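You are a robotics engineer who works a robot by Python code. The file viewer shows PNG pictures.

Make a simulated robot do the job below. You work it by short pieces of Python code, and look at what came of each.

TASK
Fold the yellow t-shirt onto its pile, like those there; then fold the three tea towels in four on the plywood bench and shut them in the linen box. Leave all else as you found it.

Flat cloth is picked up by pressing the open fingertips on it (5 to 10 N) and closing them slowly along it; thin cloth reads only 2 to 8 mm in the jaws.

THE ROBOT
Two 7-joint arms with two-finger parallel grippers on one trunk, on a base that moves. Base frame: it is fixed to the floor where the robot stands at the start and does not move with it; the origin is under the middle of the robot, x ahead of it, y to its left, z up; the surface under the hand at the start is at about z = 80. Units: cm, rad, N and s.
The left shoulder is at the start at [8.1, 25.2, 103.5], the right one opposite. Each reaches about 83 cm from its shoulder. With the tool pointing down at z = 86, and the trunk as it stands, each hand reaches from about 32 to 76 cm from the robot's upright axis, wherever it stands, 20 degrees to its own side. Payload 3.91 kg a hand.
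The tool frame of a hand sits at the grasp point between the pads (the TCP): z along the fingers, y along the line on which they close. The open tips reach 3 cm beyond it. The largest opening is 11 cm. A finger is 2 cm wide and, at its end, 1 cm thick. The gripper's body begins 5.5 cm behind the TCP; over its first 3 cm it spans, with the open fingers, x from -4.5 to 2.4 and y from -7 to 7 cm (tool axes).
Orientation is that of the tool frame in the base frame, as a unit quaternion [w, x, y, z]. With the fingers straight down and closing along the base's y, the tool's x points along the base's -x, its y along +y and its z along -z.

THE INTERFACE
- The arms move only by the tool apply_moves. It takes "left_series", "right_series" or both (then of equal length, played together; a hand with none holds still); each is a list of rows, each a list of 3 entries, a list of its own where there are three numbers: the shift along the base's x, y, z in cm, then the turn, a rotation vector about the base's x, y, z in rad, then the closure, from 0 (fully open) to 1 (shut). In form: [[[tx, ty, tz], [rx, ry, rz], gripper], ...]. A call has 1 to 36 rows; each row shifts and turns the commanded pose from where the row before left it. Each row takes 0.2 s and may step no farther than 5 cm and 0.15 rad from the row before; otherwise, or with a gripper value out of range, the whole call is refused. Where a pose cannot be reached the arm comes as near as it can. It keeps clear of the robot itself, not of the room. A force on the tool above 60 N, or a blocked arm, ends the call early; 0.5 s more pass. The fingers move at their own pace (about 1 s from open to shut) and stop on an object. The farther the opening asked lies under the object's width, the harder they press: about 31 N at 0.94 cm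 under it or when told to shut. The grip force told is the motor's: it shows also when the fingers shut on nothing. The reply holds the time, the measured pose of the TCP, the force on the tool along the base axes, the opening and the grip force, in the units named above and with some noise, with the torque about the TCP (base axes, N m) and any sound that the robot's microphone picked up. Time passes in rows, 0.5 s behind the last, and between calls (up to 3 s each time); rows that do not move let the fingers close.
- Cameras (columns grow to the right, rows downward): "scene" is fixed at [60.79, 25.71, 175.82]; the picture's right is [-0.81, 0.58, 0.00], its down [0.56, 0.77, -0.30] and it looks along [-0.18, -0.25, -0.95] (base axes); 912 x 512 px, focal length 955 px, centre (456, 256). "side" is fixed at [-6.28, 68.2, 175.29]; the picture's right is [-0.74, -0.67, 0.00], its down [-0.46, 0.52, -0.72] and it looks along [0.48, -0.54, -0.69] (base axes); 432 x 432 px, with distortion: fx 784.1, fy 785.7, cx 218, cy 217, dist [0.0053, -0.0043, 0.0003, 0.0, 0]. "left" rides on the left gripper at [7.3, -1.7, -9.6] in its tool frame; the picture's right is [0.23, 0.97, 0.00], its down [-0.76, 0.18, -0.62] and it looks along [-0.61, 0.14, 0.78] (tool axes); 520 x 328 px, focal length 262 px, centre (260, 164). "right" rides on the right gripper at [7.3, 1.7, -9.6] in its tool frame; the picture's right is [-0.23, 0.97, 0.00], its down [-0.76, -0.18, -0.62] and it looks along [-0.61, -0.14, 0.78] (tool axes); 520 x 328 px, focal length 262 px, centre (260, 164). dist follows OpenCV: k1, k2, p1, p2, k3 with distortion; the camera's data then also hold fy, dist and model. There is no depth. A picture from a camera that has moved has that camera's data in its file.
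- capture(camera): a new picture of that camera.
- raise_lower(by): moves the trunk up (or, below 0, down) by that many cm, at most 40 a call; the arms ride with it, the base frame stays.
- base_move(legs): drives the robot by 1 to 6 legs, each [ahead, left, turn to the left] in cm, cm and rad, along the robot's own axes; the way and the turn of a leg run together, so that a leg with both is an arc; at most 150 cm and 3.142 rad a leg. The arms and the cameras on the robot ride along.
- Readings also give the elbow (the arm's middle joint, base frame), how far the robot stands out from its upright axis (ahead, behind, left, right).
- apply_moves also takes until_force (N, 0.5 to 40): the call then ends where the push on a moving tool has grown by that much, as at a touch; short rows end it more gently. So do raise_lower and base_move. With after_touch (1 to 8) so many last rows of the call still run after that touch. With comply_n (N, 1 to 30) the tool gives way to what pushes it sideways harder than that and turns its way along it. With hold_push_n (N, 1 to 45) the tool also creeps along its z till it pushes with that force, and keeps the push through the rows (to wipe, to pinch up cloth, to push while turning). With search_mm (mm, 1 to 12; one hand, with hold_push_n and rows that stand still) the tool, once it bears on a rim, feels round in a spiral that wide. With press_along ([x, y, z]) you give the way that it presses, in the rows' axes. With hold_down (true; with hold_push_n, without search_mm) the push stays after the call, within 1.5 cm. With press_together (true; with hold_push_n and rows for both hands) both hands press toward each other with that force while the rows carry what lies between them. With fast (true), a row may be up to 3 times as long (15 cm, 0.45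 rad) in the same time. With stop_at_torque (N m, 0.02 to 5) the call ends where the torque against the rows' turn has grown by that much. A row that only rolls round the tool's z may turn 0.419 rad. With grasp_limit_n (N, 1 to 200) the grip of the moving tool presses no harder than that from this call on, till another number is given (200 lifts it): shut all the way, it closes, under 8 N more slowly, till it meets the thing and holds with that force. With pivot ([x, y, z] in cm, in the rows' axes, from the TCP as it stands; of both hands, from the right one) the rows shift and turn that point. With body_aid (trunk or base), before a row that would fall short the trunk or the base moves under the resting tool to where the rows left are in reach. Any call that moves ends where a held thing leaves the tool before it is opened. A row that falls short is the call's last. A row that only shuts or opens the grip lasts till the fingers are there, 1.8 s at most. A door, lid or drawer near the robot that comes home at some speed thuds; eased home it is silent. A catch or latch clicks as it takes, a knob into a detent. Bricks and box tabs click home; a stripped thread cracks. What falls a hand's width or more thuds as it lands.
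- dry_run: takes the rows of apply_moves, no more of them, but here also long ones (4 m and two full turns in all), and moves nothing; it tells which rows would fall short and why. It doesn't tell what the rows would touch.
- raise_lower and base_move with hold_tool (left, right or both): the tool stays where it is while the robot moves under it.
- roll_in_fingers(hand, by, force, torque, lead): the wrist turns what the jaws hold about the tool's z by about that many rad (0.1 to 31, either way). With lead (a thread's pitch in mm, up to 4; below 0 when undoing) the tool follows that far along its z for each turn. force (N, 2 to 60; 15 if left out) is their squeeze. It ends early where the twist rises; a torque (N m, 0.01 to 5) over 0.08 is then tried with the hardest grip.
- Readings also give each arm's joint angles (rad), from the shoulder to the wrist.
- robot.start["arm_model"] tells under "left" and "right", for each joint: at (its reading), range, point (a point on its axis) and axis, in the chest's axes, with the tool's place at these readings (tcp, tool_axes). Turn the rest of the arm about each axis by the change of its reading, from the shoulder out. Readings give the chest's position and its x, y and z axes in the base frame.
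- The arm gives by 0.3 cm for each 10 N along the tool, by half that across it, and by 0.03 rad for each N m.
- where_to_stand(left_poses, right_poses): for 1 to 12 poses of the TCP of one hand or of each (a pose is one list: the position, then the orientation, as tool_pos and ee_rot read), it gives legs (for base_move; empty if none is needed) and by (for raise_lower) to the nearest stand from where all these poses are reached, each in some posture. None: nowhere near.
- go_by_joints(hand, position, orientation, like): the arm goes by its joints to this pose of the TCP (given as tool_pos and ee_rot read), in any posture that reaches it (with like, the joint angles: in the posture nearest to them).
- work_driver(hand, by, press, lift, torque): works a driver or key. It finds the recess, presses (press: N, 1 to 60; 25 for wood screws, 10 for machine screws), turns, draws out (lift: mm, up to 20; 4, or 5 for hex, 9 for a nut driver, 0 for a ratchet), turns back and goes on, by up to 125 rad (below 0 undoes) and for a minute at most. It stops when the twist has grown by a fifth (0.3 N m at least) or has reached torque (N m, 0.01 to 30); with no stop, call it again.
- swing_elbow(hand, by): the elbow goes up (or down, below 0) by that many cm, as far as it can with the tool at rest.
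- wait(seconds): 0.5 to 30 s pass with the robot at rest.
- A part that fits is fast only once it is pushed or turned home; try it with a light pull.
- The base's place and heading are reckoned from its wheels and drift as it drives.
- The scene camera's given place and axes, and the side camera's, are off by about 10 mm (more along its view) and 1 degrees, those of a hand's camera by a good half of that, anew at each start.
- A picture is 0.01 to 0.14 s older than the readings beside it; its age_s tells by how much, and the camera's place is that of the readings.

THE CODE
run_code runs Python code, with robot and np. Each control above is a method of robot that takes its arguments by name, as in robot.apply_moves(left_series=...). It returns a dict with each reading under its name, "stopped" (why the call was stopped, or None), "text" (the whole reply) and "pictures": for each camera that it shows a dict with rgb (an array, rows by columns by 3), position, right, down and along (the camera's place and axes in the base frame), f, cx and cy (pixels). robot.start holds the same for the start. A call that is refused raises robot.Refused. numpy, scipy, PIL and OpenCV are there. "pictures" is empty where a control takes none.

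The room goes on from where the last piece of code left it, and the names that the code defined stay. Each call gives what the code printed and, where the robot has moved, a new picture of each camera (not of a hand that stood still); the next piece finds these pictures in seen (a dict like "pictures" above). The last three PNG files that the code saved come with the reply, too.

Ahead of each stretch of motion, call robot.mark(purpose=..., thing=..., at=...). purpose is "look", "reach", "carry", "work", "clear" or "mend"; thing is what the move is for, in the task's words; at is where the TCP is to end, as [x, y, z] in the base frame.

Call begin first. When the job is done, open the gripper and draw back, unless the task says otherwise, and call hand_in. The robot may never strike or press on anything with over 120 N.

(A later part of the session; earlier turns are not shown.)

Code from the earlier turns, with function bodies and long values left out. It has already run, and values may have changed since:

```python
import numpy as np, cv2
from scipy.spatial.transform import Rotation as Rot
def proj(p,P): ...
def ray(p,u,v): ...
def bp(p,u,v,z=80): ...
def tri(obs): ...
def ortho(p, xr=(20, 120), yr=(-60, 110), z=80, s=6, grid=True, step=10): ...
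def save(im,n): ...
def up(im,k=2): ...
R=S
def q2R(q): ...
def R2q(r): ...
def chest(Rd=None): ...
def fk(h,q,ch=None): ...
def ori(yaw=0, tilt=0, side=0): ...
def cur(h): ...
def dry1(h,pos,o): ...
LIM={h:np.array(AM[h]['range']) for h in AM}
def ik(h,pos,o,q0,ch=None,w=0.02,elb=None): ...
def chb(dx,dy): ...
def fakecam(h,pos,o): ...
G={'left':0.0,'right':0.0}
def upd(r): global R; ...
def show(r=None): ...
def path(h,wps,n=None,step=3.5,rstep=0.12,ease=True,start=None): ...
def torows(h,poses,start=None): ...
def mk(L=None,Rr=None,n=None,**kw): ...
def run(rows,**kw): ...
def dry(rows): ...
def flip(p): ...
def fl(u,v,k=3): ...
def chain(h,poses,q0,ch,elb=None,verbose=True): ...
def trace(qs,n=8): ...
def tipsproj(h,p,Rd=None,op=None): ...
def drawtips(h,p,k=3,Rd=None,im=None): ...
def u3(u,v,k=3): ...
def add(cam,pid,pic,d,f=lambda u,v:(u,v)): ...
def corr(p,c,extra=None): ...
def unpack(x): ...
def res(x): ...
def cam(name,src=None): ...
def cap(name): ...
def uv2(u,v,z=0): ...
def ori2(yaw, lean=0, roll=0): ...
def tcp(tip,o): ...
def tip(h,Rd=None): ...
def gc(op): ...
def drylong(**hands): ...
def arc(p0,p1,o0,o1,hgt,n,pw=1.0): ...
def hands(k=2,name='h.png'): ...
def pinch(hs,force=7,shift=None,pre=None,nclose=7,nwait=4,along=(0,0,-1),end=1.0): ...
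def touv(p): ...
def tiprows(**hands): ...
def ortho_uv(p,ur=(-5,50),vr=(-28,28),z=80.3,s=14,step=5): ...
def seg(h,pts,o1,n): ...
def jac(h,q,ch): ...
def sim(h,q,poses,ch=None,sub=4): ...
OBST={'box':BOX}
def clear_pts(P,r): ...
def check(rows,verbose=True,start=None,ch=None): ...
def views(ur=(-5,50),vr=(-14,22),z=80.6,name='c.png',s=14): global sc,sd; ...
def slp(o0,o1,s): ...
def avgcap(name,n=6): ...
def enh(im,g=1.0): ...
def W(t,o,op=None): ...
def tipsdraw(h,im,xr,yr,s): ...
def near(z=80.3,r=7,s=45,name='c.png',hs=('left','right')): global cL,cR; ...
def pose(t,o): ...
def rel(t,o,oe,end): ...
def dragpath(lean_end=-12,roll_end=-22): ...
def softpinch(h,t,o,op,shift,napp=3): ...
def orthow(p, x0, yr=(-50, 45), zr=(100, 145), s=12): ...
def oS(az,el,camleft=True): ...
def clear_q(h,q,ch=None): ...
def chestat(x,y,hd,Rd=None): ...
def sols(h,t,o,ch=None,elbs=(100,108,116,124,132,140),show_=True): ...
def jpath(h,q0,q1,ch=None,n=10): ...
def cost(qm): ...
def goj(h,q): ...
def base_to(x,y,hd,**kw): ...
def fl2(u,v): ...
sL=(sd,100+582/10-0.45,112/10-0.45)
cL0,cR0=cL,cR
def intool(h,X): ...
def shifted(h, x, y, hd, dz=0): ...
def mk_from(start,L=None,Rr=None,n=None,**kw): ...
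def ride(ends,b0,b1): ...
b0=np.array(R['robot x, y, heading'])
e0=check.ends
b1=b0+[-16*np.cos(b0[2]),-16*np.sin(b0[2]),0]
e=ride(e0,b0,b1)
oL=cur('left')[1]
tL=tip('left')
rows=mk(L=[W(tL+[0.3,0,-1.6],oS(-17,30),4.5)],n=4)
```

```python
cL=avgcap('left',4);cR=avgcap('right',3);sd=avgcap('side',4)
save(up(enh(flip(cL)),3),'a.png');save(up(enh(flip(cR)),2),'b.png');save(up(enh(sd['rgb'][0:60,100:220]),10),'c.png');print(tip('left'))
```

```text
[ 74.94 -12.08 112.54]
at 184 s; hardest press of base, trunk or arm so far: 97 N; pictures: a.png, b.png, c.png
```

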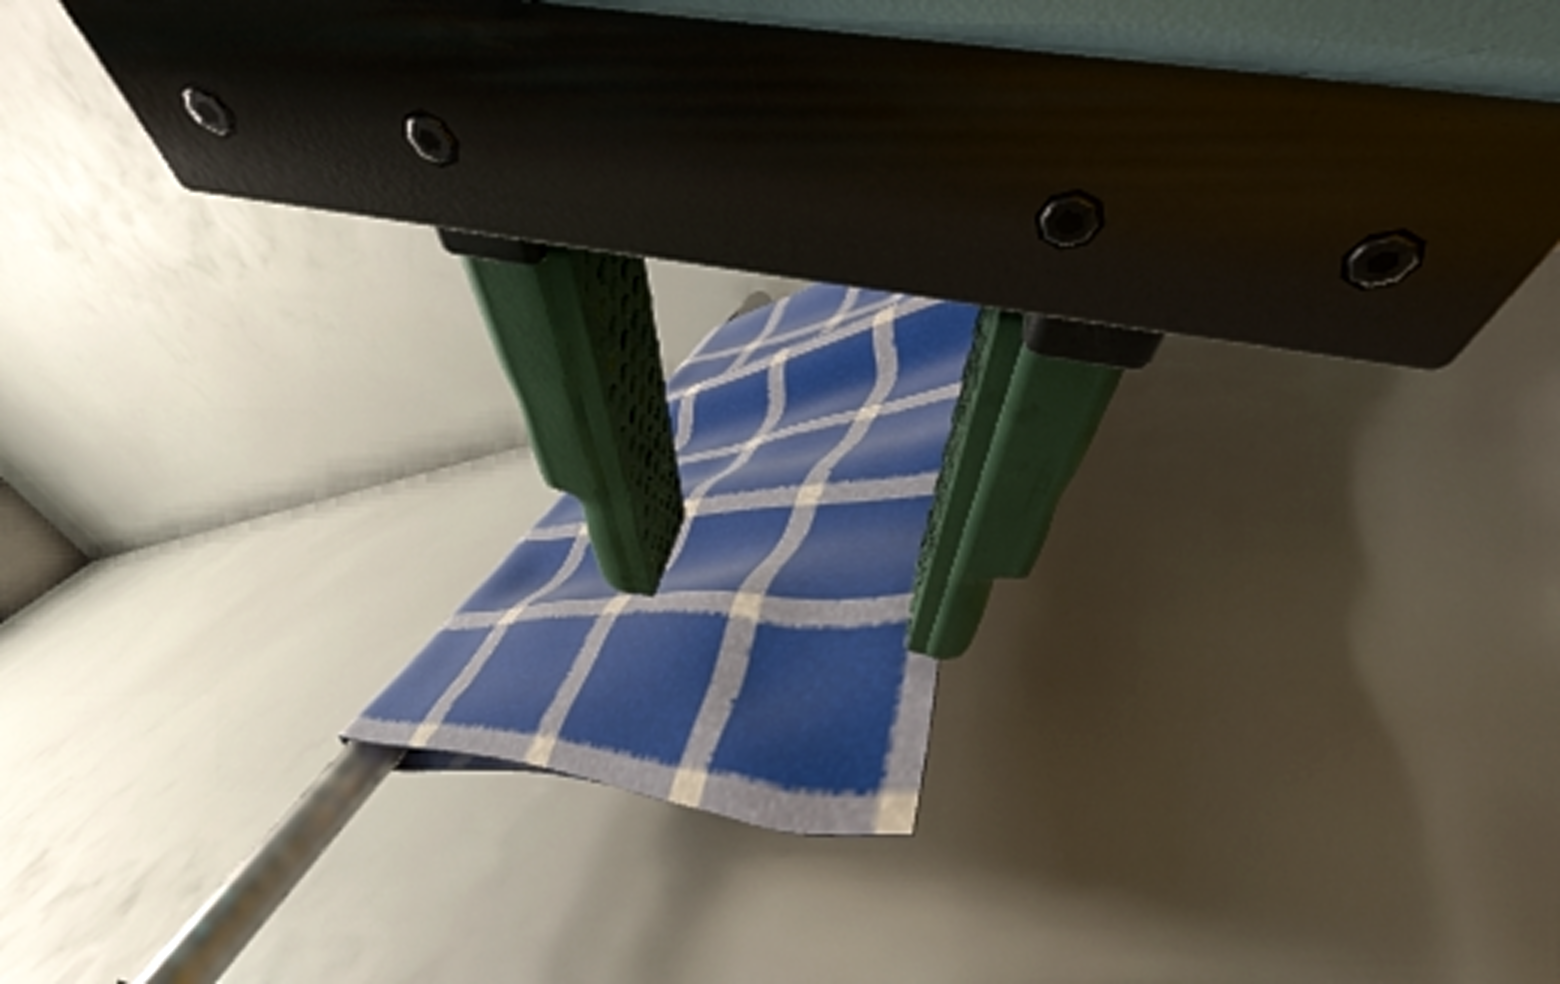

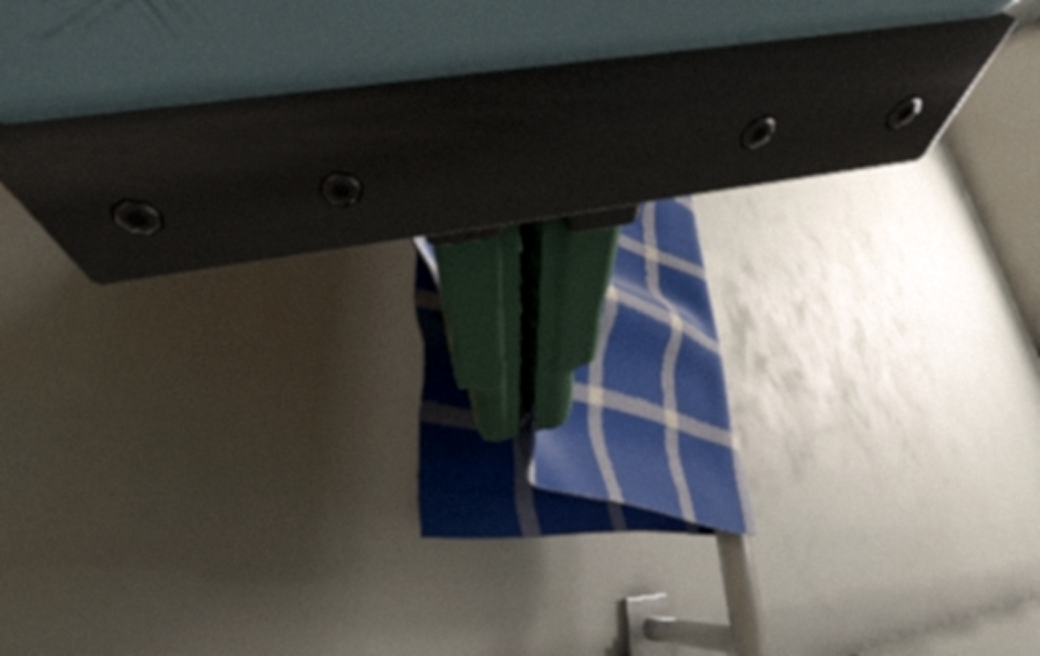

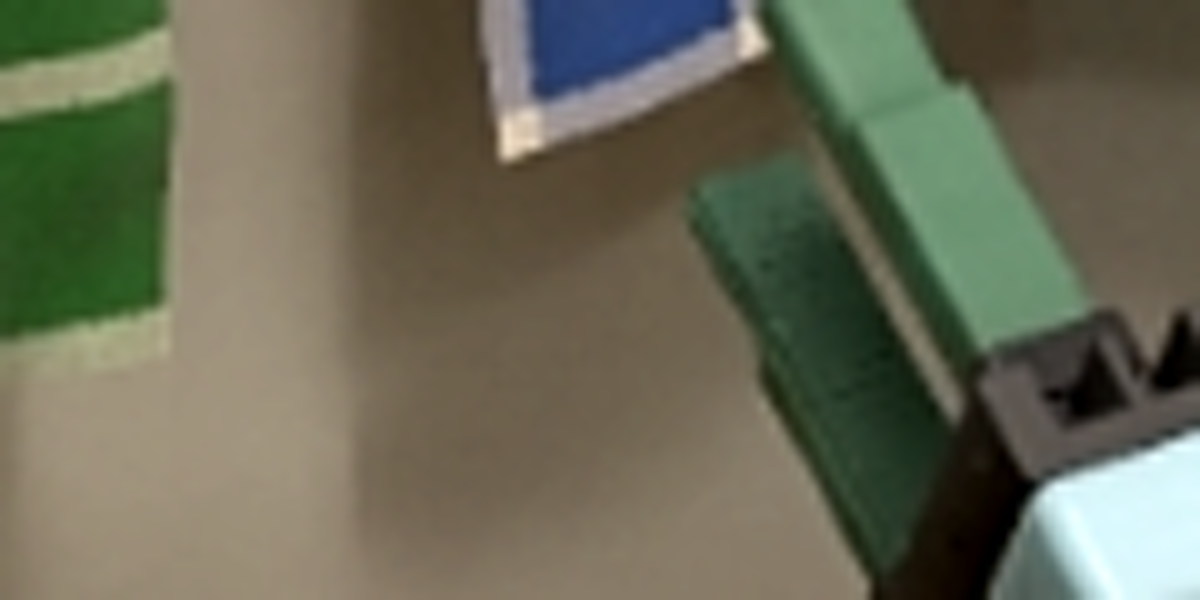

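```python
o=cur('left')[1]
for sx,(u,v) in((1,(690,188)),(-1,(800,150))):
    uv,d=proj(sd,np.array([tip('left')+o.apply([sx,-2.26,0])]));print(uv,100+u/10-.45,v/10-.45)
uv,d=proj(sd,np.array([tip('left')+o.apply([0,-2.26,0])]));off=uv[0]-[100+745/10-.45,169/10-.45];print(off)
X=tri([(cL,*fl(914,834)),(sd,100+503/10-.45+off[0],163/10-.45+off[1])]);print(X,intool('left',X[0]))
# second crossing on the bottom edge is hidden in the hand camera; stripe crossing one square up
print('old corner with this offset',tri([(cL0,*fl(789,738)),(sL[0],sL[1]+off[0],sL[2]+off[1])]))
d=ray(cL,*fl(914,834));print([np.round(cL['position']+d*(x-cL['position'][0])/d[0],2) for x in(77,78,79,80)])
```

```text
[[174.18  17.13]] 168.55 18.35
[[184.91  13.8 ]] 179.55 14.55
[ 5.51 -0.99]
(array([ 78.79,  -9.71, 110.84]), [0.07, 0.07]) [ 3.38 -2.97  1.74]
old corner with this offset (array([ 78.42, -11.16, 111.26]), [0.04, 0.04])
[array([ 77.  ,  -8.54, 109.93]), array([ 78.  ,  -9.24, 110.45]), array([ 79.  ,  -9.94, 110.98]), array([ 80.  , -10.63, 111.51])]
at 184 s; hardest press of base, trunk or arm so far: 97 N; pictures: none, as the robot has not moved
```

```python
oL=oS(-15,28);C=X[0]
TL=C-oL.apply([1.35,-1.75,-1.55]);print(TL)
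t0=tip('left');o0=cur('left')[1];z=oL.as_matrix()[:,2];n=oL.as_matrix()[:,1]
ws=[(TL-2.6*z,slp(o0,oL,0.7),gc(4.5)),(TL-1.2*z,oL,gc(4.5)),(TL-0.2*z,oL,gc(4.5)),(TL,oL,gc(4.5))]+[(TL-0.7*n*i/5,oL,gc(4.5*(1-i/5))) for i in range(1,6)]+[(TL-0.7*n,oL,1)]
TE=TL-0.7*n+[-3.5,0,0.5]
ws+=[(TL-0.7*n,oL,1)]+[(TL-0.7*n+np.array([-3.5,0,0.5])*s,oL,1) for s in(0.3,0.7,1)]
rows=tiprows(left=ws)
if check(rows)>1.5 and dry(rows):
    robot.mark(purpose='mend',thing='blue tea towel',at=list(map(float,tcp(TE,oL))))
    run(rows);print(R['left_opening'],R['right_opening'],R['stopped'])
    cL=avgcap('left',4)
    save(up(enh(flip(cL)),2),'a.png')
```

```text
[ 78.97 -11.15 113.11]
left clear {} elbow end [ 52.85  23.47 110.04] zmin 109.7 maxerr 0.0 q [ 1.33 -0.01 -1.59  1.12 -0.95 -1.4   0.33]
14 rows: every row is in reach
0.19 0.25 None
at 188 s; hardest press of base, trunk or arm so far: 97 N; pictures: scene, left, side, a.png
```

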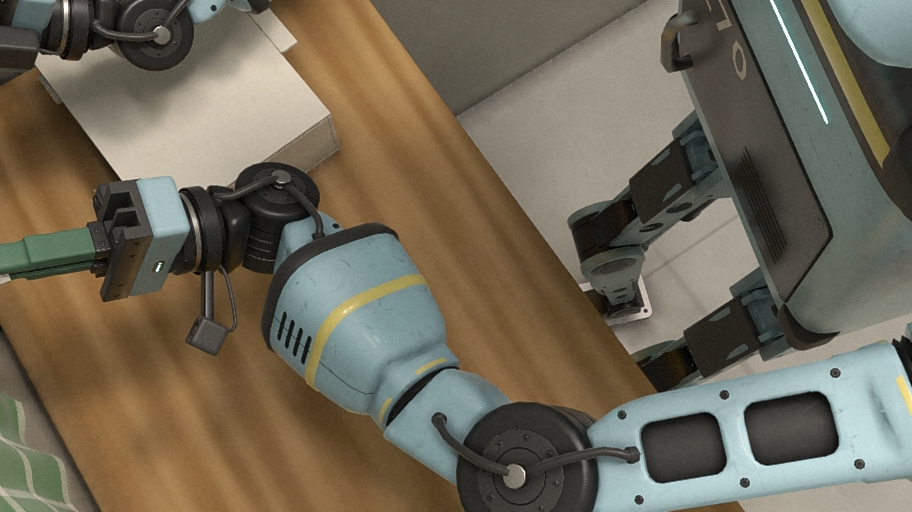

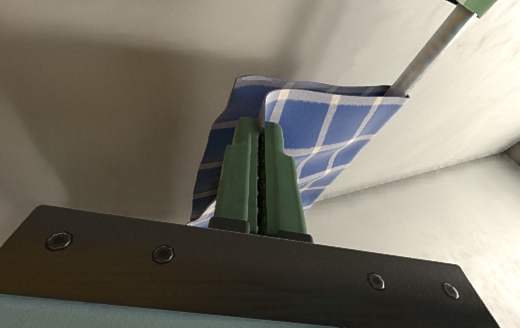

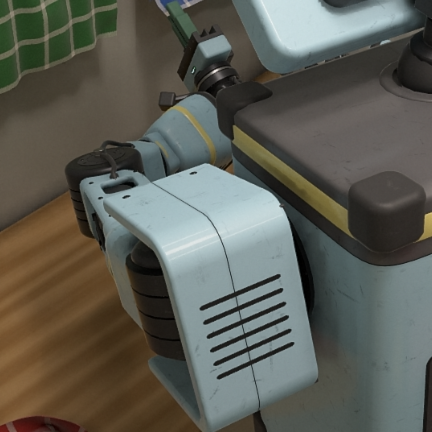

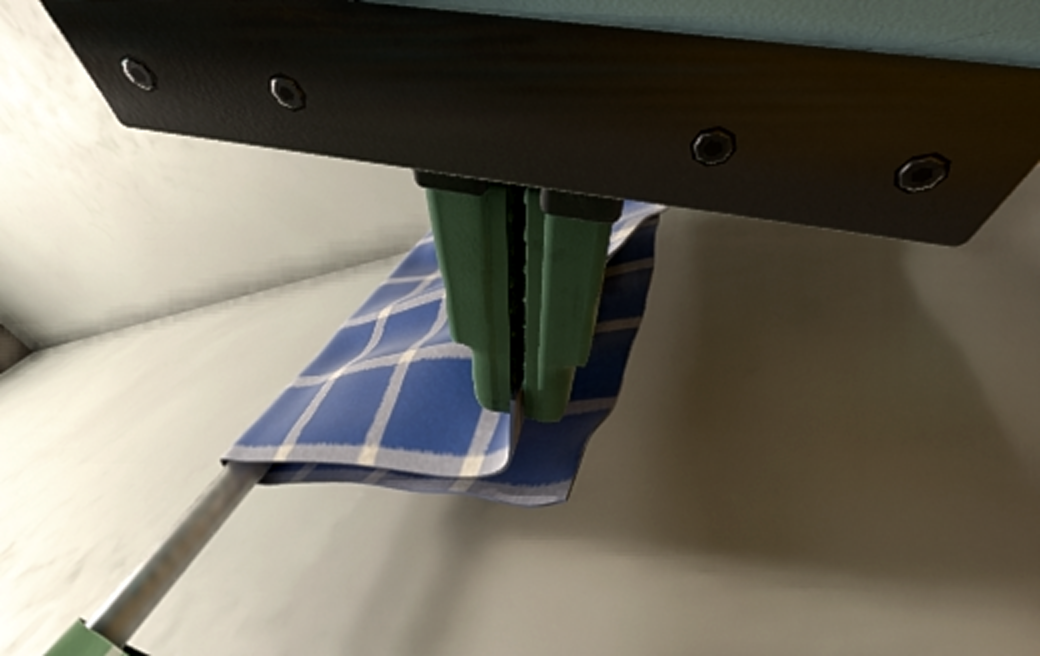

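```python
robot.mark(purpose='carry',thing='blue tea towel',at=[50.,-12.,129.])
upd(robot.base_move(legs=[[-16.,0.,0.]]));print(R['robot x, y, heading'],R['left_opening'],R['right_opening'],R['stopped'],R['left_force'],R['right_force'],tip('left'),tip('right'))
r2=mk(L=[W([52.5,-0.5,129],oS(-12,-25))],Rr=[W([48,-25.3,129],oS(-30,-25,False))],step=3)
check(r2);dry(r2)
```

```text
[0.05, 19.66, -0.348] 0.19 0.25 None [0.4, 0.0, 0.0] [-0.6, -0.8, -0.8] [ 60.69  -5.54 112.95] [ 58.42 -30.03 114.05]
left clear {} elbow end [ 40.35  27.64 120.33] zmin 110.6 maxerr 0.0 q [ 1.6  -0.04 -0.95  1.7   0.13 -1.98 -0.54]
right clear {'Rwall': (2.8, 'elb')} elbow end [ 12.36 -32.22 120.13] zmin 106.2 maxerr 0.0 q [ 1.55  0.68 -0.82  1.94  0.51 -1.69 -0.64]
10 rows: every row is in reach
at 190 s; hardest press of base, trunk or arm so far: 97 N; pictures: scene, right, left, side
```

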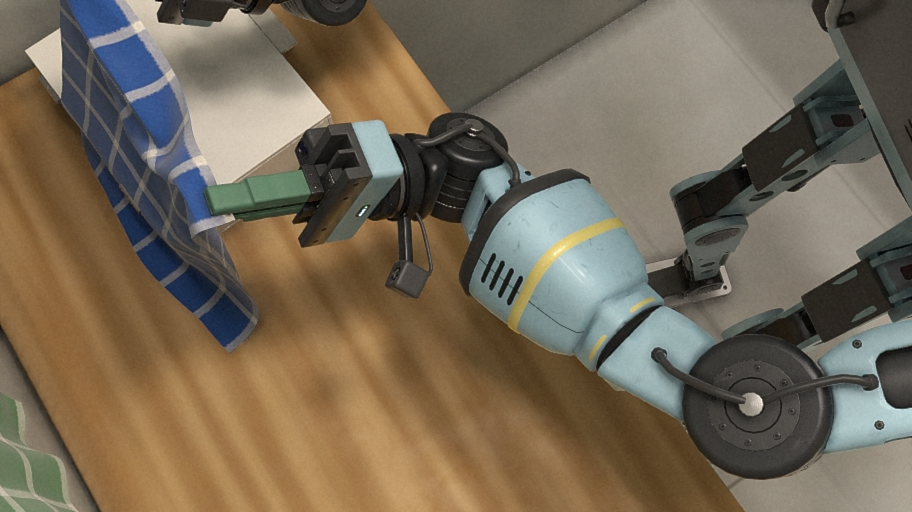

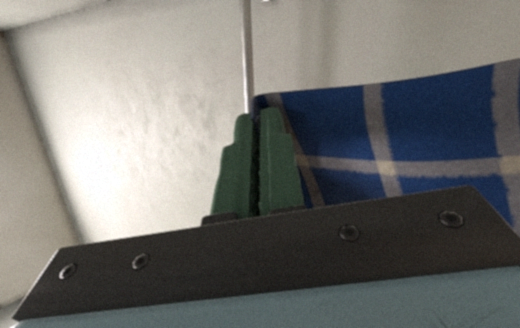

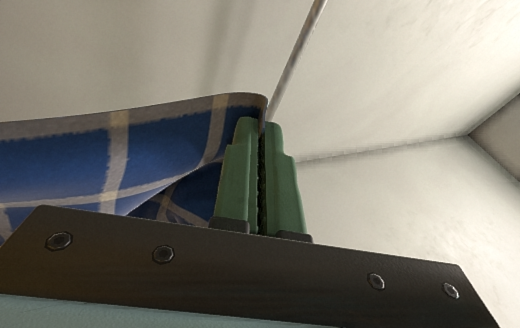

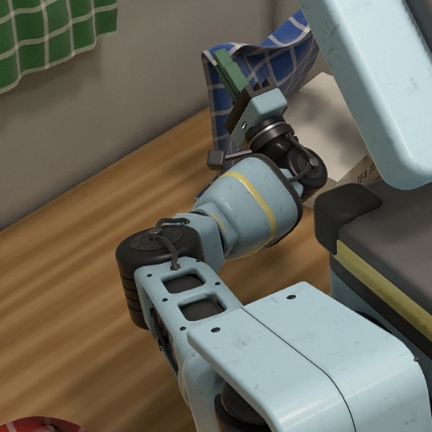

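```python
def rows_from(start,**hands):
    out={}
    for h,ws in hands.items():
        p,r=start[h][:2];rr=[]
        for w in ws:
            P=tcp(w[0],w[1]);rr.append([list(map(float,P-p)),list(map(float,(w[1]*r.inv()).as_rotvec())),float(w[2]) if len(w)>2 else G[h]]);p,r=P,w[1]
        out[h+'_series']=rr
    return out
def now(): return {h:(*cur(h),R[h+'_joint angles']) for h in('left','right')}
def segd(p1,q1,p2,q2):
    s=np.linspace(0,1,8)[:,None];A=p1+(q1-p1)*s;B=p2+(q2-p2)*s
    return np.linalg.norm(A[:,None]-B[None],axis=2).min()
def inter(rows,start=None,ch=None):
    start=start or now();tr={}
    n=len(list(rows.values())[0])
    for h in('left','right'):
        p,r=start[h][:2];poses=[]
        for t,w,g in rows.get(h+'_series',[[[0,0,0],[0,0,0],0]]*n): p=p+np.array(t);r=Rot.from_rotvec(w)*r;poses.append((p,r))
        out=sim(h,start[h][2],poses,ch);tr[h]=[(o[1],o[2],p-5.5*r.as_matrix()[:,2]) for o,(p,r) in zip(out,poses)]
    m=[99,99,99]
    for (E1,W1,H1),(E2,W2,H2) in zip(tr['left'],tr['right']):
        m[0]=min(m[0],segd(E1,W1,E2,W2));m[1]=min(m[1],segd(W1,H1,E2,W2),segd(E1,W1,W2,H2));m[2]=min(m[2],segd(W1,H1,W2,H2))
    print('arm-arm: fore-fore %.1f fore-hand %.1f hand-hand %.1f'%tuple(m));return m
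def ab(phi):
    f=np.radians(phi);return np.array([np.cos(f),np.sin(f),0]),np.array([-np.sin(f),np.cos(f),0])
Z=np.array([0,0,1.])
def trial(base,c,phi,e,b0,elf=-42):
    ch=chestat(*base);e=ride(e,b0,base);a,b=ab(phi);c=np.array([c[0],c[1],0.]);hw=13
    def go(nm,L,Rr):
        nonlocal e
        r=mk_from(e,L=L,Rr=Rr);print('--',nm,len(r['left_series']));check(r,start=e,ch=ch);e2=check.ends;inter(r,e,ch);e=e2
    P=lambda s,t,z:c+a*s+b*t+Z*z
    go('hang',[W(P(-8,hw,121),oS(phi,-45))],[W(P(-8,-hw,121),oS(phi,-45,False))])
    go('out',[W(P(14,hw,97),oS(phi,-60))],[W(P(14,-hw,97),oS(phi,-60,False))])
    go('back',[W(P(2,hw,93),oS(phi,-50)),W(P(-9.3,hw,82),oS(phi,elf))],[W(P(2,-hw,93),oS(phi,-50,False)),W(P(-9.3,-hw,82),oS(phi,elf,False))])
    go('pre2',[W(P(-5,5,92),oS(phi-30,-70)),W(P(7.5,-13,81),oS(phi-90,-90))],[W(P(-10,-14,88),oS(phi-45,-70,False)),W(P(-7.5,-13,81),oS(phi-90,-90,False))])
    go('fold2',[W(P(7.5,0,93),oS(phi-90,-70)),W(P(7.5,13,83),oS(phi-90,elf))],[W(P(-7.5,0,93),oS(phi-90,-70,False)),W(P(-7.5,13,83),oS(phi-90,elf,False))])
r2=mk(L=[W([58,-0.5,122],oS(-8,-15))],Rr=[W([53,-25.3,122],oS(-22,-15,False))],step=3)
check(r2);e1=check.ends;b0=np.array(R['robot x, y, heading'])
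trial((6,14,-0.047),(57,12),45,e1,b0)
```

```text
left clear {} elbow end [ 40.74  30.69 115.8 ] zmin 110.5 maxerr 0.0 q [ 1.48  0.06 -1.13  1.65 -0.09 -1.76 -0.39]
right clear {'Rwall': (2.4, 'elb')} elbow end [  9.39 -33.28 116.42] zmin 106.3 maxerr 0.0 q [ 1.4   0.76 -0.98  1.91  0.29 -1.24 -0.54]
-- hang 10
left clear {} elbow end [17.02 24.42 95.18] zmin 95.2 maxerr 20.0 q [ 0.4  -0.38 -0.63  2.18 -1.19 -1.99 -0.92]
right clear {'Rwall': (0.6, 'elb')} elbow end [ 31.43 -34.19 122.02] zmin 117.0 maxerr 0.0 q [ 1.62  0.77 -0.98  1.81  1.45 -1.29 -1.42]
arm-arm: fore-fore 20.2 fore-hand 20.2 hand-hand 20.2
-- out 11
left clear {} elbow end [25.28 26.38 97.73] zmin 95.3 maxerr 18.4 q [ 0.66 -0.35 -0.12  1.81 -0.76 -1.91 -0.92]
right clear {'Rwall': (3.2, 'elb')} elbow end [ 39.42  -5.6  118.82] zmin 117.5 maxerr 0.0 q [ 1.57 -0.14 -1.2   0.37  1.33 -1.03 -1.98]
arm-arm: fore-fore 23.7 fore-hand 23.7 hand-hand 25.9
-- back 10
left clear {'bench': (2.5, 'body')} elbow end [ 8.3  25.15 93.88] zmin 93.9 maxerr 0.0 q [ 0.12 -0.36 -0.77  1.57 -1.17 -1.68 -0.15]
right clear {'Rwall': (2.9, 'elb'), 'bench': (2.5, 'body'), 'box': (-1.5, 'cam')} elbow end [ 24.78 -33.25 106.22] zmin 106.2 maxerr 0.6 q [ 0.97  0.76 -1.26  1.57  1.07 -0.47 -1.66]
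arm-arm: fore-fore 25.1 fore-hand 25.1 hand-hand 25.7
-- pre2 18
left clear {'bench': (4.8, 'body')} elbow end [ 37.55  24.86 113.05] zmin 94.0 maxerr 8.2 q [ 1.3  -0.37 -0.17  0.31 -0.01 -1.44 -1.9 ]
right clear {'Rwall': (2.9, 'elb'), 'bench': (3.9, 'body'), 'box': (-0.2, 'cam')} elbow end [ 33.99 -17.42 105.56] zmin 105.6 maxerr 0.0 q [ 1.12  0.21 -0.98  1.03  0.82 -1.55 -0.21]
arm-arm: fore-fore 13.6 fore-hand 13.5 hand-hand 13.5
-- fold2 12
left clear {'bench': (-1.8, 'wr')} elbow end [ 35.25  38.44 103.21] zmin 103.2 maxerr 22.7 q [ 1.16 -0.03  2.54  0.18 -1.17 -0.63 -2.98]
right clear {'bench': (3.5, 'body')} elbow end [ 34.32  -1.47 107.93] zmin 105.5 maxerr 0.0 q [ 1.26 -0.26 -1.96  1.39  0.65 -1.98  0.96]
arm-arm: fore-fore 13.0 fore-hand 13.0 hand-hand 14.1
at 190 s; hardest press of base, trunk or arm so far: 97 N; pictures: none, as the robot has not moved
```

```python
import time,itertools
print(LIM['left'].T)
def evalrows(rows,start,ch):
    worst=(99,'');err=0;ends={};tr={};lim=9
    n=len(list(rows.values())[0])
    for h in('left','right'):
        p,r=start[h][:2];poses=[]
        for t,w,g in rows.get(h+'_series',[[[0,0,0],[0,0,0],0]]*n): p=p+np.array(t);r=Rot.from_rotvec(w)*r;poses.append((p,r))
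        out=sim(h,start[h][2],poses,ch);tr[h]=[]
        for (q,E_,W_,er),(p,r) in zip(out,poses):
            T=r.as_matrix();err=max(err,er);lim=min(lim,np.min(q-LIM[h][:,0]),np.min(LIM[h][:,1]-q)) if True else lim
            tr[h].append((E_,W_,p-5.5*T[:,2]))
            for nm,P,rad in[('elb',E_,7.5),('fore',0.5*(E_+W_),6),('fore2',0.3*E_+0.7*W_,7.5),('wr',W_,5.5),('cam',p+T@[7.6,1.7*(1 if h=='right' else -1),-10.5],2.3)]+[('body',p+T@[x,y,-5.5],0) for x in(-4.5,2.4) for y in(-7,7)]:
                for o,v in clear_pts(P,rad).items():
                    if nm=='body' and o=='bench': continue
                    if v<worst[0]: worst=(round(float(v),1),h[0]+nm+'/'+o)
        ends[h]=(p,r,out[-1][0])
    m=min(segd(E1,W1,E2,W2) for (E1,W1,H1),(E2,W2,H2) in zip(tr['left'],tr['right']))
    return dict(err=round(err,1),clr=worst,ff=round(m,1),lim=round(float(lim),2)),ends
def trial(base,c,phi,sg,e,b0,elh=-60,elf=-45,dz=0,verbose=False):
    cp,cRr=chestat(*base);ch=(cp+[0,0,dz],cRr);e=ride(e,b0,base);e={h:(v[0]+[0,0,dz],v[1],v[2]) for h,v in e.items()};a,b=ab(phi);c=np.array([c[0],c[1],0.]);hw=13;res=[]
    P=lambda s,t,z:c+a*s+b*t+Z*z
    az2=phi-90*sg   # sg=+1: fold from -b to +b ; left hand takes +a corner
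    ph=[('hang',[W(P(-6,hw,121),oS(phi,elh))],[W(P(-6,-hw,121),oS(phi,elh,False))]),
     ('out',[W(P(13,hw,98),oS(phi,-70))],[W(P(13,-hw,98),oS(phi,-70,False))]),
     ('back',[W(P(2,hw,93),oS(phi,-55)),W(P(-9.3,hw,82),oS(phi,elf))],[W(P(2,-hw,93),oS(phi,-55,False)),W(P(-9.3,-hw,82),oS(phi,elf,False))]),
     ('pre2',[W(P(7.5*sg-3*sg,-11*sg if sg<0 else 0,90),oS((phi+az2)/2,-75)),W(P(7.5*sg,-13*sg,81),oS(az2,-90))],[W(P(-7.5*sg,-13*sg if sg>0 else 0,90),oS((phi+az2)/2,-75,False)),W(P(-7.5*sg,-13*sg,81),oS(az2,-90,False))]),
     ('fold2',[W(P(7.5*sg,0,93),oS(az2,-72)),W(P(7.5*sg,13*sg,83),oS(az2,elf))],[W(P(-7.5*sg,0,93),oS(az2,-72,False)),W(P(-7.5*sg,13*sg,83),oS(az2,elf,False))])]
    for nm,L,Rr in ph:
        r=mk_from(e,L=L,Rr=Rr,step=6,rstep=0.25);m,e=evalrows(r,e,ch);res.append((nm,m))
        if verbose: print(nm,m,[np.round(v[2],2) for v in e.values()])
        if m['err']>3 and not verbose: break
    return res
t=time.time()
for base,c,phi,sg in[((6,14,-.047),(57,10),0,1),((6,14,-.047),(57,10),0,-1),((6,14,-.047),(57,12),-30,-1),((6,14,-.047),(57,12),-45,-1),((6,14,-.047),(57,12),25,1),((6,14,-.047),(57,12),-60,-1),((6,14,-.047),(57,12),-90,-1),((6,20,-.047),(57,16),-45,-1)]:
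    print(base,c,phi,sg);[print('   ',x) for x in trial(base,c,phi,sg,e1,b0)]
print(time.time()-t)
```

```text
[[-1.15 -0.4  -2.57  0.03 -2.86 -2.01 -3.  ]
 [ 2.97  2.57  2.57  2.51  2.86  2.01  3.  ]]
(6, 14, -0.047) (57, 10) 0 1
    ('hang', {'err': np.float64(0.0), 'clr': (2.9, 'relb/Rwall'), 'ff': np.float64(21.4), 'lim': 0.03})
    ('out', {'err': np.float64(0.0), 'clr': (6.7, 'relb/Rwall'), 'ff': np.float64(26.0), 'lim': 0.1})
    ('back', {'err': np.float64(0.0), 'clr': (4.1, 'relb/Rwall'), 'ff': np.float64(26.0), 'lim': 0.42})
    ('pre2', {'err': np.float64(13.6), 'clr': (5.0, 'relb/Rwall'), 'ff': np.float64(16.0), 'lim': 0.08})
(6, 14, -0.047) (57, 10) 0 -1
    ('hang', {'err': np.float64(0.0), 'clr': (2.9, 'relb/Rwall'), 'ff': np.float64(21.4), 'lim': 0.03})
    ('out', {'err': np.float64(0.0), 'clr': (6.7, 'relb/Rwall'), 'ff': np.float64(26.0), 'lim': 0.1})
    ('back', {'err': np.float64(0.0), 'clr': (4.1, 'relb/Rwall'), 'ff': np.float64(26.0), 'lim': 0.42})
    ('pre2', {'err': np.float64(10.9), 'clr': (5.2, 'relb/Rwall'), 'ff': np.float64(9.3), 'lim': 0.05})
(6, 14, -0.047) (57, 12) -30 -1
    ('hang', {'err': np.float64(0.0), 'clr': (3.9, 'relb/Rwall'), 'ff': np.float64(20.4), 'lim': 0.02})
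    ('out', {'err': np.float64(0.0), 'clr': (7.3, 'lbody/back'), 'ff': np.float64(26.0), 'lim': 0.08})
    ('back', {'err': np.float64(0.0), 'clr': (7.3, 'lelb/Lwall'), 'ff': np.float64(26.0), 'lim': 0.14})
    ('pre2', {'err': np.float64(9.9), 'clr': (8.3, 'rcam/back'), 'ff': np.float64(15.2), 'lim': 0.1})
(6, 14, -0.047) (57, 12) -45 -1
    ('hang', {'err': np.float64(0.0), 'clr': (4.2, 'relb/Rwall'), 'ff': np.float64(19.8), 'lim': 0.03})
    ('out', {'err': np.float64(10.4), 'clr': (6.6, 'lbody/back'), 'ff': np.float64(25.3), 'lim': 0.08})
(6, 14, -0.047) (57, 12) 25 1
    ('hang', {'err': np.float64(20.9), 'clr': (2.3, 'relb/Rwall'), 'ff': np.float64(20.9), 'lim': 0.02})
(6, 14, -0.047) (57, 12) -60 -1
    ('hang', {'err': np.float64(0.0), 'clr': (4.9, 'relb/Rwall'), 'ff': np.float64(18.6), 'lim': 0.02})
    ('out', {'err': np.float64(2.5), 'clr': (5.9, 'lcam/back'), 'ff': np.float64(20.8), 'lim': 0.08})
    ('back', {'err': np.float64(0.1), 'clr': (8.0, 'lcam/bench'), 'ff': np.float64(22.9), 'lim': 0.05})
    ('pre2', {'err': np.float64(16.7), 'clr': (7.1, 'rbody/back'), 'ff': np.float64(15.2), 'lim': 0.2})
(6, 14, -0.047) (57, 12) -90 -1
    ('hang', {'err': np.float64(0.0), 'clr': (5.4, 'relb/Rwall'), 'ff': np.float64(11.7), 'lim': 0.02})
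    ('out', {'err': np.float64(18.1), 'clr': (6.1, 'lcam/back'), 'ff': np.float64(9.9), 'lim': 0.12})
(6, 20, -0.047) (57, 16) -45 -1
    ('hang', {'err': np.float64(0.0), 'clr': (9.5, 'lelb/Lwall'), 'ff': np.float64(19.8), 'lim': 0.03})
    ('out', {'err': np.float64(1.5), 'clr': (6.7, 'lbody/back'), 'ff': np.float64(24.6), 'lim': 0.09})
    ('back', {'err': np.float64(0.8), 'clr': (3.3, 'lelb/Lwall'), 'ff': np.float64(25.3), 'lim': 0.14})
    ('pre2', {'err': np.float64(9.3), 'clr': (5.4, 'lelb/Lwall'), 'ff': np.float64(15.6), 'lim': 0.18})
1.0950138568878174
at 190 s; hardest press of base, trunk or arm so far: 97 N; pictures: none, as the robot has not moved
```

```python
rng=np.random.default_rng(0)
def score(res):
    if len(res)<5: return -50+len(res)*5-res[-1][1]['err']*0.1
    s=min(min(m['clr'][0],6)/3 for n,m in res);s=min(s,min(m['ff']-11 for n,m in res)/3,min(m['lim'] for n,m in res[1:])/0.12)
    return s-max(m['err'] for n,m in res)
def okc(c,phi):
    a,b=ab(phi);P=np.array([np.array([c[0],c[1],0])+a*s+b*t for s in(-10.5,12) for t in(-14.5,14.5)])
    return P[:,0].min()>37 and P[:,1].min()>-11 and P[:,1].max()<35
out=[];t=time.time()
while time.time()-t<45:
    base=(rng.uniform(4,17),rng.uniform(8,22),rng.uniform(-.4,.35));c=(rng.uniform(48,62),rng.uniform(3,20));phi=rng.choice([-60,-45,-30,-15,-3,15,30,45,60]);sg=rng.choice([-1,1]);elh=rng.uniform(-70,-25);dz=rng.choice([0,-6,-12])
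    if not okc(c,phi): continue
    res=trial(base,c,phi,sg,e1,b0,elh=elh,dz=dz);out.append((score(res),np.round(base,2),np.round(c,1),phi,sg,round(elh),dz,res))
out.sort(key=lambda x:-x[0]);print(len(out))
for o in out[:14]: print(round(o[0],2),o[1:7],[(m['clr'],float(m['ff']),m['lim']) for n,m in o[7]][1:])
```

```text
418
0.07 (array([14.99, 12.47,  0.17]), array([59.1, 15.7]), np.int64(-60), np.int64(-1), -26, np.int64(0)) [((4.0, 'lcam/back'), 21.8, 0.11), ((6.5, 'lcam/back'), 22.4, 0.03), ((5.2, 'rbody/back'), 15.0, 0.19), ((5.2, 'rcam/box'), 15.0, 0.02)]
-1.33 (array([15.23, 19.08, -0.05]), array([55.8, 10.5]), np.int64(-60), np.int64(-1), -56, np.int64(0)) [((7.1, 'lcam/back'), 25.5, 0.11), ((3.3, 'lelb/Lwall'), 25.6, 0.08), ((5.4, 'lelb/Lwall'), 15.0, 0.16), ((0.8, 'relb/Rwall'), 15.0, 0.02)]
-3.37 (array([15.42, 18.33,  0.11]), array([61.3, 15.7]), np.int64(-45), np.int64(-1), -26, np.int64(-12)) [((2.5, 'lbody/back'), 24.8, 0.1), ((0.1, 'lelb/Lwall'), 26.0, 0.13), ((2.3, 'lelb/Lwall'), 15.0, 0.05), ((0.5, 'relb/Rwall'), 15.0, 0.02)]
-5.7 (array([15.96,  8.73,  0.23]), array([61.8,  9.1]), np.int64(-45), np.int64(-1), -31, np.int64(-12)) [((1.6, 'lbody/back'), 24.0, 0.06), ((4.9, 'lbody/back'), 25.4, 0.12), ((3.2, 'rcam/back'), 15.0, 0.23), ((-7.2, 'relb/Rwall'), 15.0, 0.03)]
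-6.9 (array([12.41,  9.97,  0.18]), array([59.4,  7.9]), np.int64(-30), np.int64(-1), -38, np.int64(0)) [((3.6, 'relb/Rwall'), 26.0, 0.09), ((5.2, 'relb/Rwall'), 26.0, 0.1), ((5.8, 'rcam/back'), 13.4, 0.15), ((-3.9, 'relb/Rwall'), 14.8, 0.02)]
-8.93 (array([11.47, 11.17,  0.3 ]), array([59.6, 16.9]), np.int64(-15), np.int64(-1), -69, np.int64(-6)) [((7.3, 'lbody/back'), 26.0, 0.08), ((6.3, 'lelb/Lwall'), 26.0, 0.02), ((7.4, 'rcam/back'), 12.2, 0.08), ((2.2, 'relb/Rwall'), 14.2, 0.02)]
-9.83 (array([14.72, 20.55, -0.15]), array([57.8, 12.9]), np.int64(-15), np.int64(-1), -61, np.int64(-6)) [((8.0, 'lelb/Lwall'), 26.0, 0.08), ((2.9, 'lelb/Lwall'), 26.0, 0.11), ((5.2, 'lelb/Lwall'), 12.6, 0.02), ((1.0, 'rcam/box'), 12.6, 0.02)]
-11.83 (array([ 7.1 , 13.94,  0.05]), array([51.2, 13.5]), np.int64(-3), np.int64(-1), -59, np.int64(-6)) [((8.0, 'relb/Rwall'), 26.0, 0.07), ((6.8, 'relb/Rwall'), 26.0, 0.08), ((8.8, 'relb/Rwall'), 11.9, 0.03), ((3.4, 'relb/Rwall'), 12.2, 0.02)]
-12.0 (array([ 8.08, 17.31, -0.13]), array([52.7, 14. ]), np.int64(-3), np.int64(1), -64, np.int64(-6)) [((8.4, 'lelb/Lwall'), 26.0, 0.07), ((6.4, 'lelb/Lwall'), 26.0, 0.1), ((7.9, 'lelb/Lwall'), 11.3, 0.02), ((4.5, 'lelb/Lwall'), 11.6, 0.02)]
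-12.27 (array([11.35, 20.27, -0.23]), array([48.6, 11.2]), np.int64(-3), np.int64(-1), -49, np.int64(-6)) [((7.2, 'relb/Rwall'), 26.0, 0.06), ((5.0, 'relb/Rwall'), 25.8, 0.02), ((5.6, 'relb/Rwall'), 13.0, 0.06), ((1.5, 'rcam/box'), 10.5, 0.02)]
-13.03 (array([12.11, 16.29, -0.14]), array([52.2, 12.3]), np.int64(-15), np.int64(1), -43, np.int64(-6)) [((7.5, 'relb/Rwall'), 26.0, 0.06), ((3.9, 'lelb/Lwall'), 25.9, 0.03), ((5.2, 'lelb/Lwall'), 12.7, 0.02), ((7.6, 'lelb/Lwall'), 10.0, 0.02)]
-13.27 (array([ 9.4 , 13.66,  0.18]), array([52.1,  8.9]), np.int64(-3), np.int64(-1), -60, np.int64(0)) [((3.0, 'relb/Rwall'), 25.9, 0.03), ((2.5, 'relb/Rwall'), 26.0, 0.05), ((4.5, 'relb/Rwall'), 13.9, 0.04), ((0.1, 'rcam/box'), 13.7, 0.02)]
-14.0 (array([ 9.27, 17.43, -0.26]), array([57.8, 10.2]), np.int64(-3), np.int64(1), -39, np.int64(-12)) [((9.9, 'relb/Rwall'), 26.0, 0.09), ((5.6, 'relb/Rwall'), 26.0, 0.05), ((6.0, 'lbody/box'), 10.4, 0.03), ((5.6, 'lelb/Lwall'), 12.2, 0.02)]
-14.33 (array([12.43, 12.63,  0.23]), array([52.1, 13. ]), np.int64(-15), np.int64(-1), -65, np.int64(-6)) [((5.7, 'relb/Rwall'), 26.0, 0.06), ((4.3, 'lelb/Lwall'), 23.7, 0.02), ((6.6, 'lelb/Lwall'), 14.7, 0.03), ((-0.7, 'relb/Rwall'), 15.0, 0.02)]
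at 190 s; hardest press of base, trunk or arm so far: 97 N; pictures: none, as the robot has not moved
```

```python
def phases(c,phi,sg,elh,elo,elf,elf2,hw=13):
    a,b=ab(phi);c=np.array([c[0],c[1],0.]);P=lambda s,t,z:c+a*s+b*t+Z*z;az2=phi-90*sg
    return [('hang',[W(P(-6,hw,120),oS(phi,elh))],[W(P(-6,-hw,120),oS(phi,elh,False))]),
     ('out',[W(P(13,hw,98),oS(phi,elo))],[W(P(13,-hw,98),oS(phi,elo,False))]),
     ('back',[W(P(2,hw,93),oS(phi,(elo+elf)/2)),W(P(-9.3,hw,82),oS(phi,elf))],[W(P(2,-hw,93),oS(phi,(elo+elf)/2,False)),W(P(-9.3,-hw,82),oS(phi,elf,False))]),
     ('pre2',[W(P(4.5*sg,-11*sg if sg<0 else 0,90),oS((phi+az2)/2,-75)),W(P(7.7*sg,-13*sg,81),oS(az2,-90))],[W(P(-7.7*sg,-13*sg if sg>0 else 0,90),oS((phi+az2)/2,-75,False)),W(P(-7.7*sg,-13*sg,81),oS(az2,-90,False))]),
     ('fold2',[W(P(7.7*sg,0,93),oS(az2,(elf2-90)/2)),W(P(7.7*sg,13*sg,83),oS(az2,elf2))],[W(P(-7.7*sg,0,93),oS(az2,(elf2-90)/2,False)),W(P(-7.7*sg,13*sg,83),oS(az2,elf2,False))])]
def trial2(x,sg,e,b0,verbose=False):
    base=x[:3];c=x[3:5];phi,elh,elo,dz=x[5:9];base2=np.array(base)+[0,0,x[9]]
    def at(bs):
        cp,cRr=chestat(*bs);return (cp+[0,0,dz],cRr)
    ch=at(base);e=ride(e,b0,base);e={h:(v[0]+[0,0,dz],v[1],v[2]) for h,v in e.items()};res=[]
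    for nm,L,Rr in phases(c,phi,sg,elh,elo,-55,-55):
        r=mk_from(e,L=L,Rr=Rr,step=7,rstep=0.3);m,e=evalrows(r,e,ch);res.append((nm,m))
        if verbose: print(nm,m,[np.round(v[2],2) for v in e.values()])
    s=sum(min(0,m['clr'][0]-4)*0.5+min(0,m['ff']-14)*0.5+min(0,m['lim']-0.15)*8*(n!='hang')-m['err'] for n,m in res)
    a,b=ab(phi);P=np.array([np.array([c[0],c[1],0])+a*s_+b*t for s_ in(-10.5,12) for t in(-14.5,14.5)])
    s+=2*(min(0,P[:,0].min()-37)+min(0,P[:,1].min()+11)+min(0,35-P[:,1].max()))
    return s,res
lo_=np.array([2,6,-.45,46,0,-100,-70,-80,-15,0]);hi_=np.array([17,24,.4,64,22,100,-15,-30,0,0])
def opt(x,sg,T):
    x=np.array(x,float);s,res=trial2(x,sg,e1,b0);t=time.time();sd_=np.array([1.5,1.5,.05,1.5,1.5,5,8,8,2,0])
    while time.time()-t<T and s<0:
        y=np.clip(x+sd_*rng.normal(size=10)*(rng.random(10)<0.5),lo_,hi_);s2,r2_=trial2(y,sg,e1,b0)
        if s2>s: x,s,res=y,s2,r2_
    print(round(s,2),np.round(x,2),sg,[(float(m['err']),m['clr'],float(m['ff']),m['lim']) for n,m in res]);return x
xa=opt([15,12.5,.17,57,14,-60,-30,-50,0,0],-1,20)
xb=opt([15,14,0,54,10,-90,-30,-50,0,0],-1,20)
xc=opt([15,18,-.2,55,10,50,-30,-50,0,0],1,15)
```

```text
-1.2 [ 14.7   13.41   0.22  56.99  14.95 -59.35 -56.31 -66.09  -1.65   0.  ] -1 [(0.0, (10.8, 'lelb/Lwall'), 16.8, 0.02), (0.0, (6.6, 'lcam/back'), 23.0, 0.13), (0.0, (9.2, 'lcam/back'), 22.8, 0.17), (0.0, (7.1, 'rbody/back'), 15.4, 0.29), (0.0, (5.6, 'rcam/box'), 15.4, 0.02)]
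-1.2 [ 12.04  17.74  -0.09  54.42   8.48 -89.32 -37.49 -57.63   0.     0.  ] -1 [(0.0, (8.2, 'relb/Rwall'), 15.0, 0.02), (0.0, (8.6, 'lcam/back'), 19.5, 0.14), (0.0, (8.8, 'lcam/back'), 17.2, 0.04), (0.0, (8.8, 'rcam/box'), 14.1, 0.22), (0.0, (10.3, 'relb/Rwall'), 15.4, 0.12)]
-9.22 [ 16.62  20.05  -0.31  59.    11.68  17.29 -15.   -30.     0.     0.  ] 1 [(0.2, (1.5, 'relb/Rwall'), 20.6, 0.02), (0.0, (3.1, 'relb/Rwall'), 26.0, 0.04), (0.0, (1.9, 'rcam/box'), 26.0, 0.24), (0.0, (5.8, 'rcam/box'), 13.8, 0.05), (2.5, (4.7, 'lelb/bench'), 12.1, 0.02)]
at 190 s; hardest press of base, trunk or arm so far: 97 N; pictures: none, as the robot has not moved
```

```python
OBST['green']={'lo':np.array([77.8,-2,110.5]),'hi':np.array([84,26,131.5])}
OBST['rail']={'lo':np.array([77.5,-44,128]),'hi':np.array([84,35,131.5])}
lo_=np.array([2,6,-.45,46,0,80,-75,-80,-15,0]);hi_=np.array([17,24,.4,64,22,92,-15,-30,0,0])
xd=opt([12,11,0.0,53,16,87.3,-40,-57,0,0],1,25)
trial2(xd,1,e1,b0,True);
xe=opt([10,14,-0.047,53,14,87.3,-60,-70,0,0],1,25)
trial2(xe,1,e1,b0,True);
```

```text
-31.53 [  9.98   6.     0.06  55.09  22.    80.   -15.   -30.8    0.     0.  ] 1 [(10.1, (-2.7, 'relb/Rwall'), 18.3, 0.02), (7.3, (1.4, 'rcam/green'), 18.8, 0.02), (0.8, (5.9, 'rcam/green'), 21.6, 0.02), (0.9, (6.0, 'lwr/green'), 15.1, 0.02), (0.0, (8.5, 'lwr/green'), 12.1, 0.02)]
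hang {'err': np.float64(10.1), 'clr': (-2.7, 'relb/Rwall'), 'ff': np.float64(18.3), 'lim': 0.02} [array([ 0.51, -0.38, -0.72,  2.15, -1.97, -1.99, -1.05]), array([ 1.5 ,  0.47, -1.11,  1.5 ,  1.93, -0.7 , -2.21])]
out {'err': np.float64(7.3), 'clr': (1.4, 'rcam/green'), 'ff': np.float64(18.8), 'lim': 0.02} [array([ 0.26, -0.24, -0.33,  2.13, -1.37, -1.86, -0.61]), array([ 1.51, -0.36, -1.57,  0.25,  2.33, -0.72, -2.84])]
back {'err': np.float64(0.8), 'clr': (5.9, 'rcam/green'), 'ff': np.float64(21.6), 'lim': 0.02} [array([ 0.13, -0.38, -0.61,  1.71, -1.01, -1.97,  0.07]), array([ 1.54,  0.2 , -2.  ,  1.03,  2.13, -0.55, -2.42])]
pre2 {'err': np.float64(0.9), 'clr': (6.0, 'lwr/green'), 'ff': np.float64(15.1), 'lim': 0.02} [array([ 1.1 , -0.1 , -0.05,  0.68, -0.03, -1.57, -1.69]), array([ 1.49, -0.37, -2.34,  0.24,  2.17, -1.16, -0.75])]
fold2 {'err': np.float64(0.0), 'clr': (8.5, 'lwr/green'), 'ff': np.float64(12.1), 'lim': 0.02} [array([-0.09, -0.38,  0.29,  2.32,  0.11, -1.43, -2.25]), array([ 1.61, -0.37, -2.21,  1.68,  0.93, -1.51,  0.96])]
-49.07 [ 16.48  12.58   0.21  52.25  20.72  80.   -40.5  -51.8    0.     0.  ] 1 [(18.8, (0.0, 'rbody/green'), 19.1, 0.02), (15.0, (3.0, 'rcam/green'), 27.2, 0.02), (3.6, (4.7, 'rcam/green'), 26.7, 0.02), (1.2, (8.0, 'relb/Rwall'), 15.1, 0.02), (2.0, (9.7, 'lelb/bench'), 14.7, 0.02)]
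hang {'err': np.float64(18.8), 'clr': (0.0, 'rbody/green'), 'ff': np.float64(19.1), 'lim': 0.02} [array([ 0.03, -0.38, -1.65,  2.03, -1.99, -1.99, -0.99]), array([ 1.56,  0.86, -0.99,  2.01,  1.68, -1.15, -1.63])]
out {'err': np.float64(15.0), 'clr': (3.0, 'rcam/green'), 'ff': np.float64(27.2), 'lim': 0.02} [array([ 0.04, -0.38, -0.56,  2.33, -1.29, -1.99, -0.66]), array([ 1.42,  0.27, -1.34,  1.47,  1.25, -1.  , -1.63])]
back {'err': np.float64(3.6), 'clr': (4.7, 'rcam/green'), 'ff': np.float64(26.7), 'lim': 0.02} [array([-0.06, -0.38, -0.94,  1.65, -1.05, -1.99,  0.25]), array([ 1.1 ,  0.81, -1.42,  1.76,  1.23, -0.73, -1.88])]
pre2 {'err': np.float64(1.2), 'clr': (8.0, 'relb/Rwall'), 'ff': np.float64(15.1), 'lim': 0.02} [array([ 0.83, -0.32, -0.23,  1.07, -0.12, -1.75, -1.6 ]), array([ 1.12,  0.42, -1.28,  1.52,  0.98, -1.53, -0.16])]
fold2 {'err': np.float64(2.0), 'clr': (9.7, 'lelb/bench'), 'ff': np.float64(14.7), 'lim': 0.02} [array([-0.41, -0.12, -0.25,  2.43, -0.06, -1.25, -1.89]), array([ 1.29, -0.11, -2.14,  2.08,  0.67, -1.99,  1.17])]
at 190 s; hardest press of base, trunk or arm so far: 97 N; pictures: none, as the robot has not moved
```

```python
lo_=np.array([2,6,-.45,46,0,-92.7,-75,-80,-8,0]);hi_=np.array([17,24,.4,64,22,-92.7,-15,-30,0,0])
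xb=opt([12,17.7,-0.09,53,8.5,-92.7,-37,-57,0,0],-1,30)
trial2(xb,-1,e1,b0,True);
xf=opt([10,12,-0.047,52.5,8.5,-92.7,-50,-57,0,0],-1,25)
trial2(xf,-1,e1,b0,True);
```

```text
-3.56 [ 11.73  19.66  -0.16  52.28   6.15 -92.7  -37.   -57.     0.     0.  ] -1 [(0.0, (1.7, 'lcam/rail'), 15.0, 0.03), (0.0, (2.0, 'lcam/green'), 20.2, 0.16), (0.0, (3.9, 'lcam/green'), 18.3, 0.04), (0.0, (6.3, 'rcam/box'), 14.3, 0.21), (0.0, (10.4, 'relb/Rwall'), 15.4, 0.09)]
hang {'err': np.float64(0.0), 'clr': (1.7, 'lcam/rail'), 'ff': np.float64(15.0), 'lim': 0.03} [array([ 1.52,  0.43, -0.88,  1.47,  1.72, -1.31, -2.09]), array([ 2.59, -0.3 , -1.93,  1.64,  2.32, -1.98,  1.44])]
out {'err': np.float64(0.0), 'clr': (2.0, 'lcam/green'), 'ff': np.float64(20.2), 'lim': 0.16} [array([ 1.49, -0.22, -1.22,  0.7 ,  1.43, -1.15, -2.24]), array([ 2.32,  0.18, -2.4 ,  2.27,  1.7 , -1.28,  1.67])]
back {'err': np.float64(0.0), 'clr': (3.9, 'lcam/green'), 'ff': np.float64(18.3), 'lim': 0.04} [array([ 1.14,  0.37, -1.21,  1.17,  1.46, -1.  , -2.47]), array([ 1.62, -0.37, -2.23,  1.44,  1.6 , -1.56,  1.74])]
pre2 {'err': np.float64(0.0), 'clr': (6.3, 'rcam/box'), 'ff': np.float64(14.3), 'lim': 0.21} [array([ 1.26,  0.01, -1.28,  0.86,  1.  , -1.44, -0.65]), array([ 1.64,  0.2 , -2.11,  0.99,  1.78, -1.03, -0.91])]
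fold2 {'err': np.float64(0.0), 'clr': (10.4, 'relb/Rwall'), 'ff': np.float64(15.4), 'lim': 0.09} [array([ 1.04,  0.14, -1.83,  2.05,  0.21, -1.91,  0.41]), array([ 1.61,  0.5 , -2.48,  2.39,  0.14, -1.45,  0.68])]
-3.88 [ 11.91  15.74  -0.01  52.03   9.85 -92.7  -41.44 -45.05   0.     0.  ] -1 [(0.0, (1.8, 'lcam/rail'), 14.0, 0.02), (0.0, (2.2, 'lcam/green'), 18.9, 0.1), (0.0, (5.1, 'lcam/green'), 14.5, 0.04), (0.0, (9.0, 'lwr/green'), 14.3, 0.22), (0.0, (11.0, 'relb/Rwall'), 15.4, 0.08)]
hang {'err': np.float64(0.0), 'clr': (1.8, 'lcam/rail'), 'ff': np.float64(14.0), 'lim': 0.02} [array([ 1.57,  0.37, -0.88,  1.37,  1.77, -1.45, -2.21]), array([ 2.59, -0.36, -1.93,  1.49,  2.44, -1.98,  1.52])]
out {'err': np.float64(0.0), 'clr': (2.2, 'lcam/green'), 'ff': np.float64(18.9), 'lim': 0.1} [array([ 1.35, -0.07, -1.14,  0.98,  1.49, -1.08, -2.36]), array([ 2.32, -0.14, -2.39,  2.15,  2.  , -1.31,  1.81])]
back {'err': np.float64(0.0), 'clr': (5.1, 'lcam/green'), 'ff': np.float64(14.5), 'lim': 0.04} [array([ 1.13,  0.33, -1.17,  1.09,  1.51, -1.1 , -2.66]), array([ 1.42, -0.37, -2.03,  1.26,  1.46, -1.77,  1.77])]
pre2 {'err': np.float64(0.0), 'clr': (9.0, 'lwr/green'), 'ff': np.float64(14.3), 'lim': 0.22} [array([ 1.24,  0.03, -1.27,  0.91,  0.99, -1.45, -0.76]), array([ 1.59,  0.31, -1.97,  1.19,  1.57, -1.09, -0.63])]
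fold2 {'err': np.float64(0.0), 'clr': (11.0, 'relb/Rwall'), 'ff': np.float64(15.4), 'lim': 0.08} [array([ 0.97,  0.32, -1.81,  2.21,  0.07, -1.84,  0.22]), array([ 1.48,  0.33, -2.36,  2.38,  0.27, -1.7 ,  0.83])]
at 190 s; hardest press of base, trunk or arm so far: 97 N; pictures: none, as the robot has not moved
```

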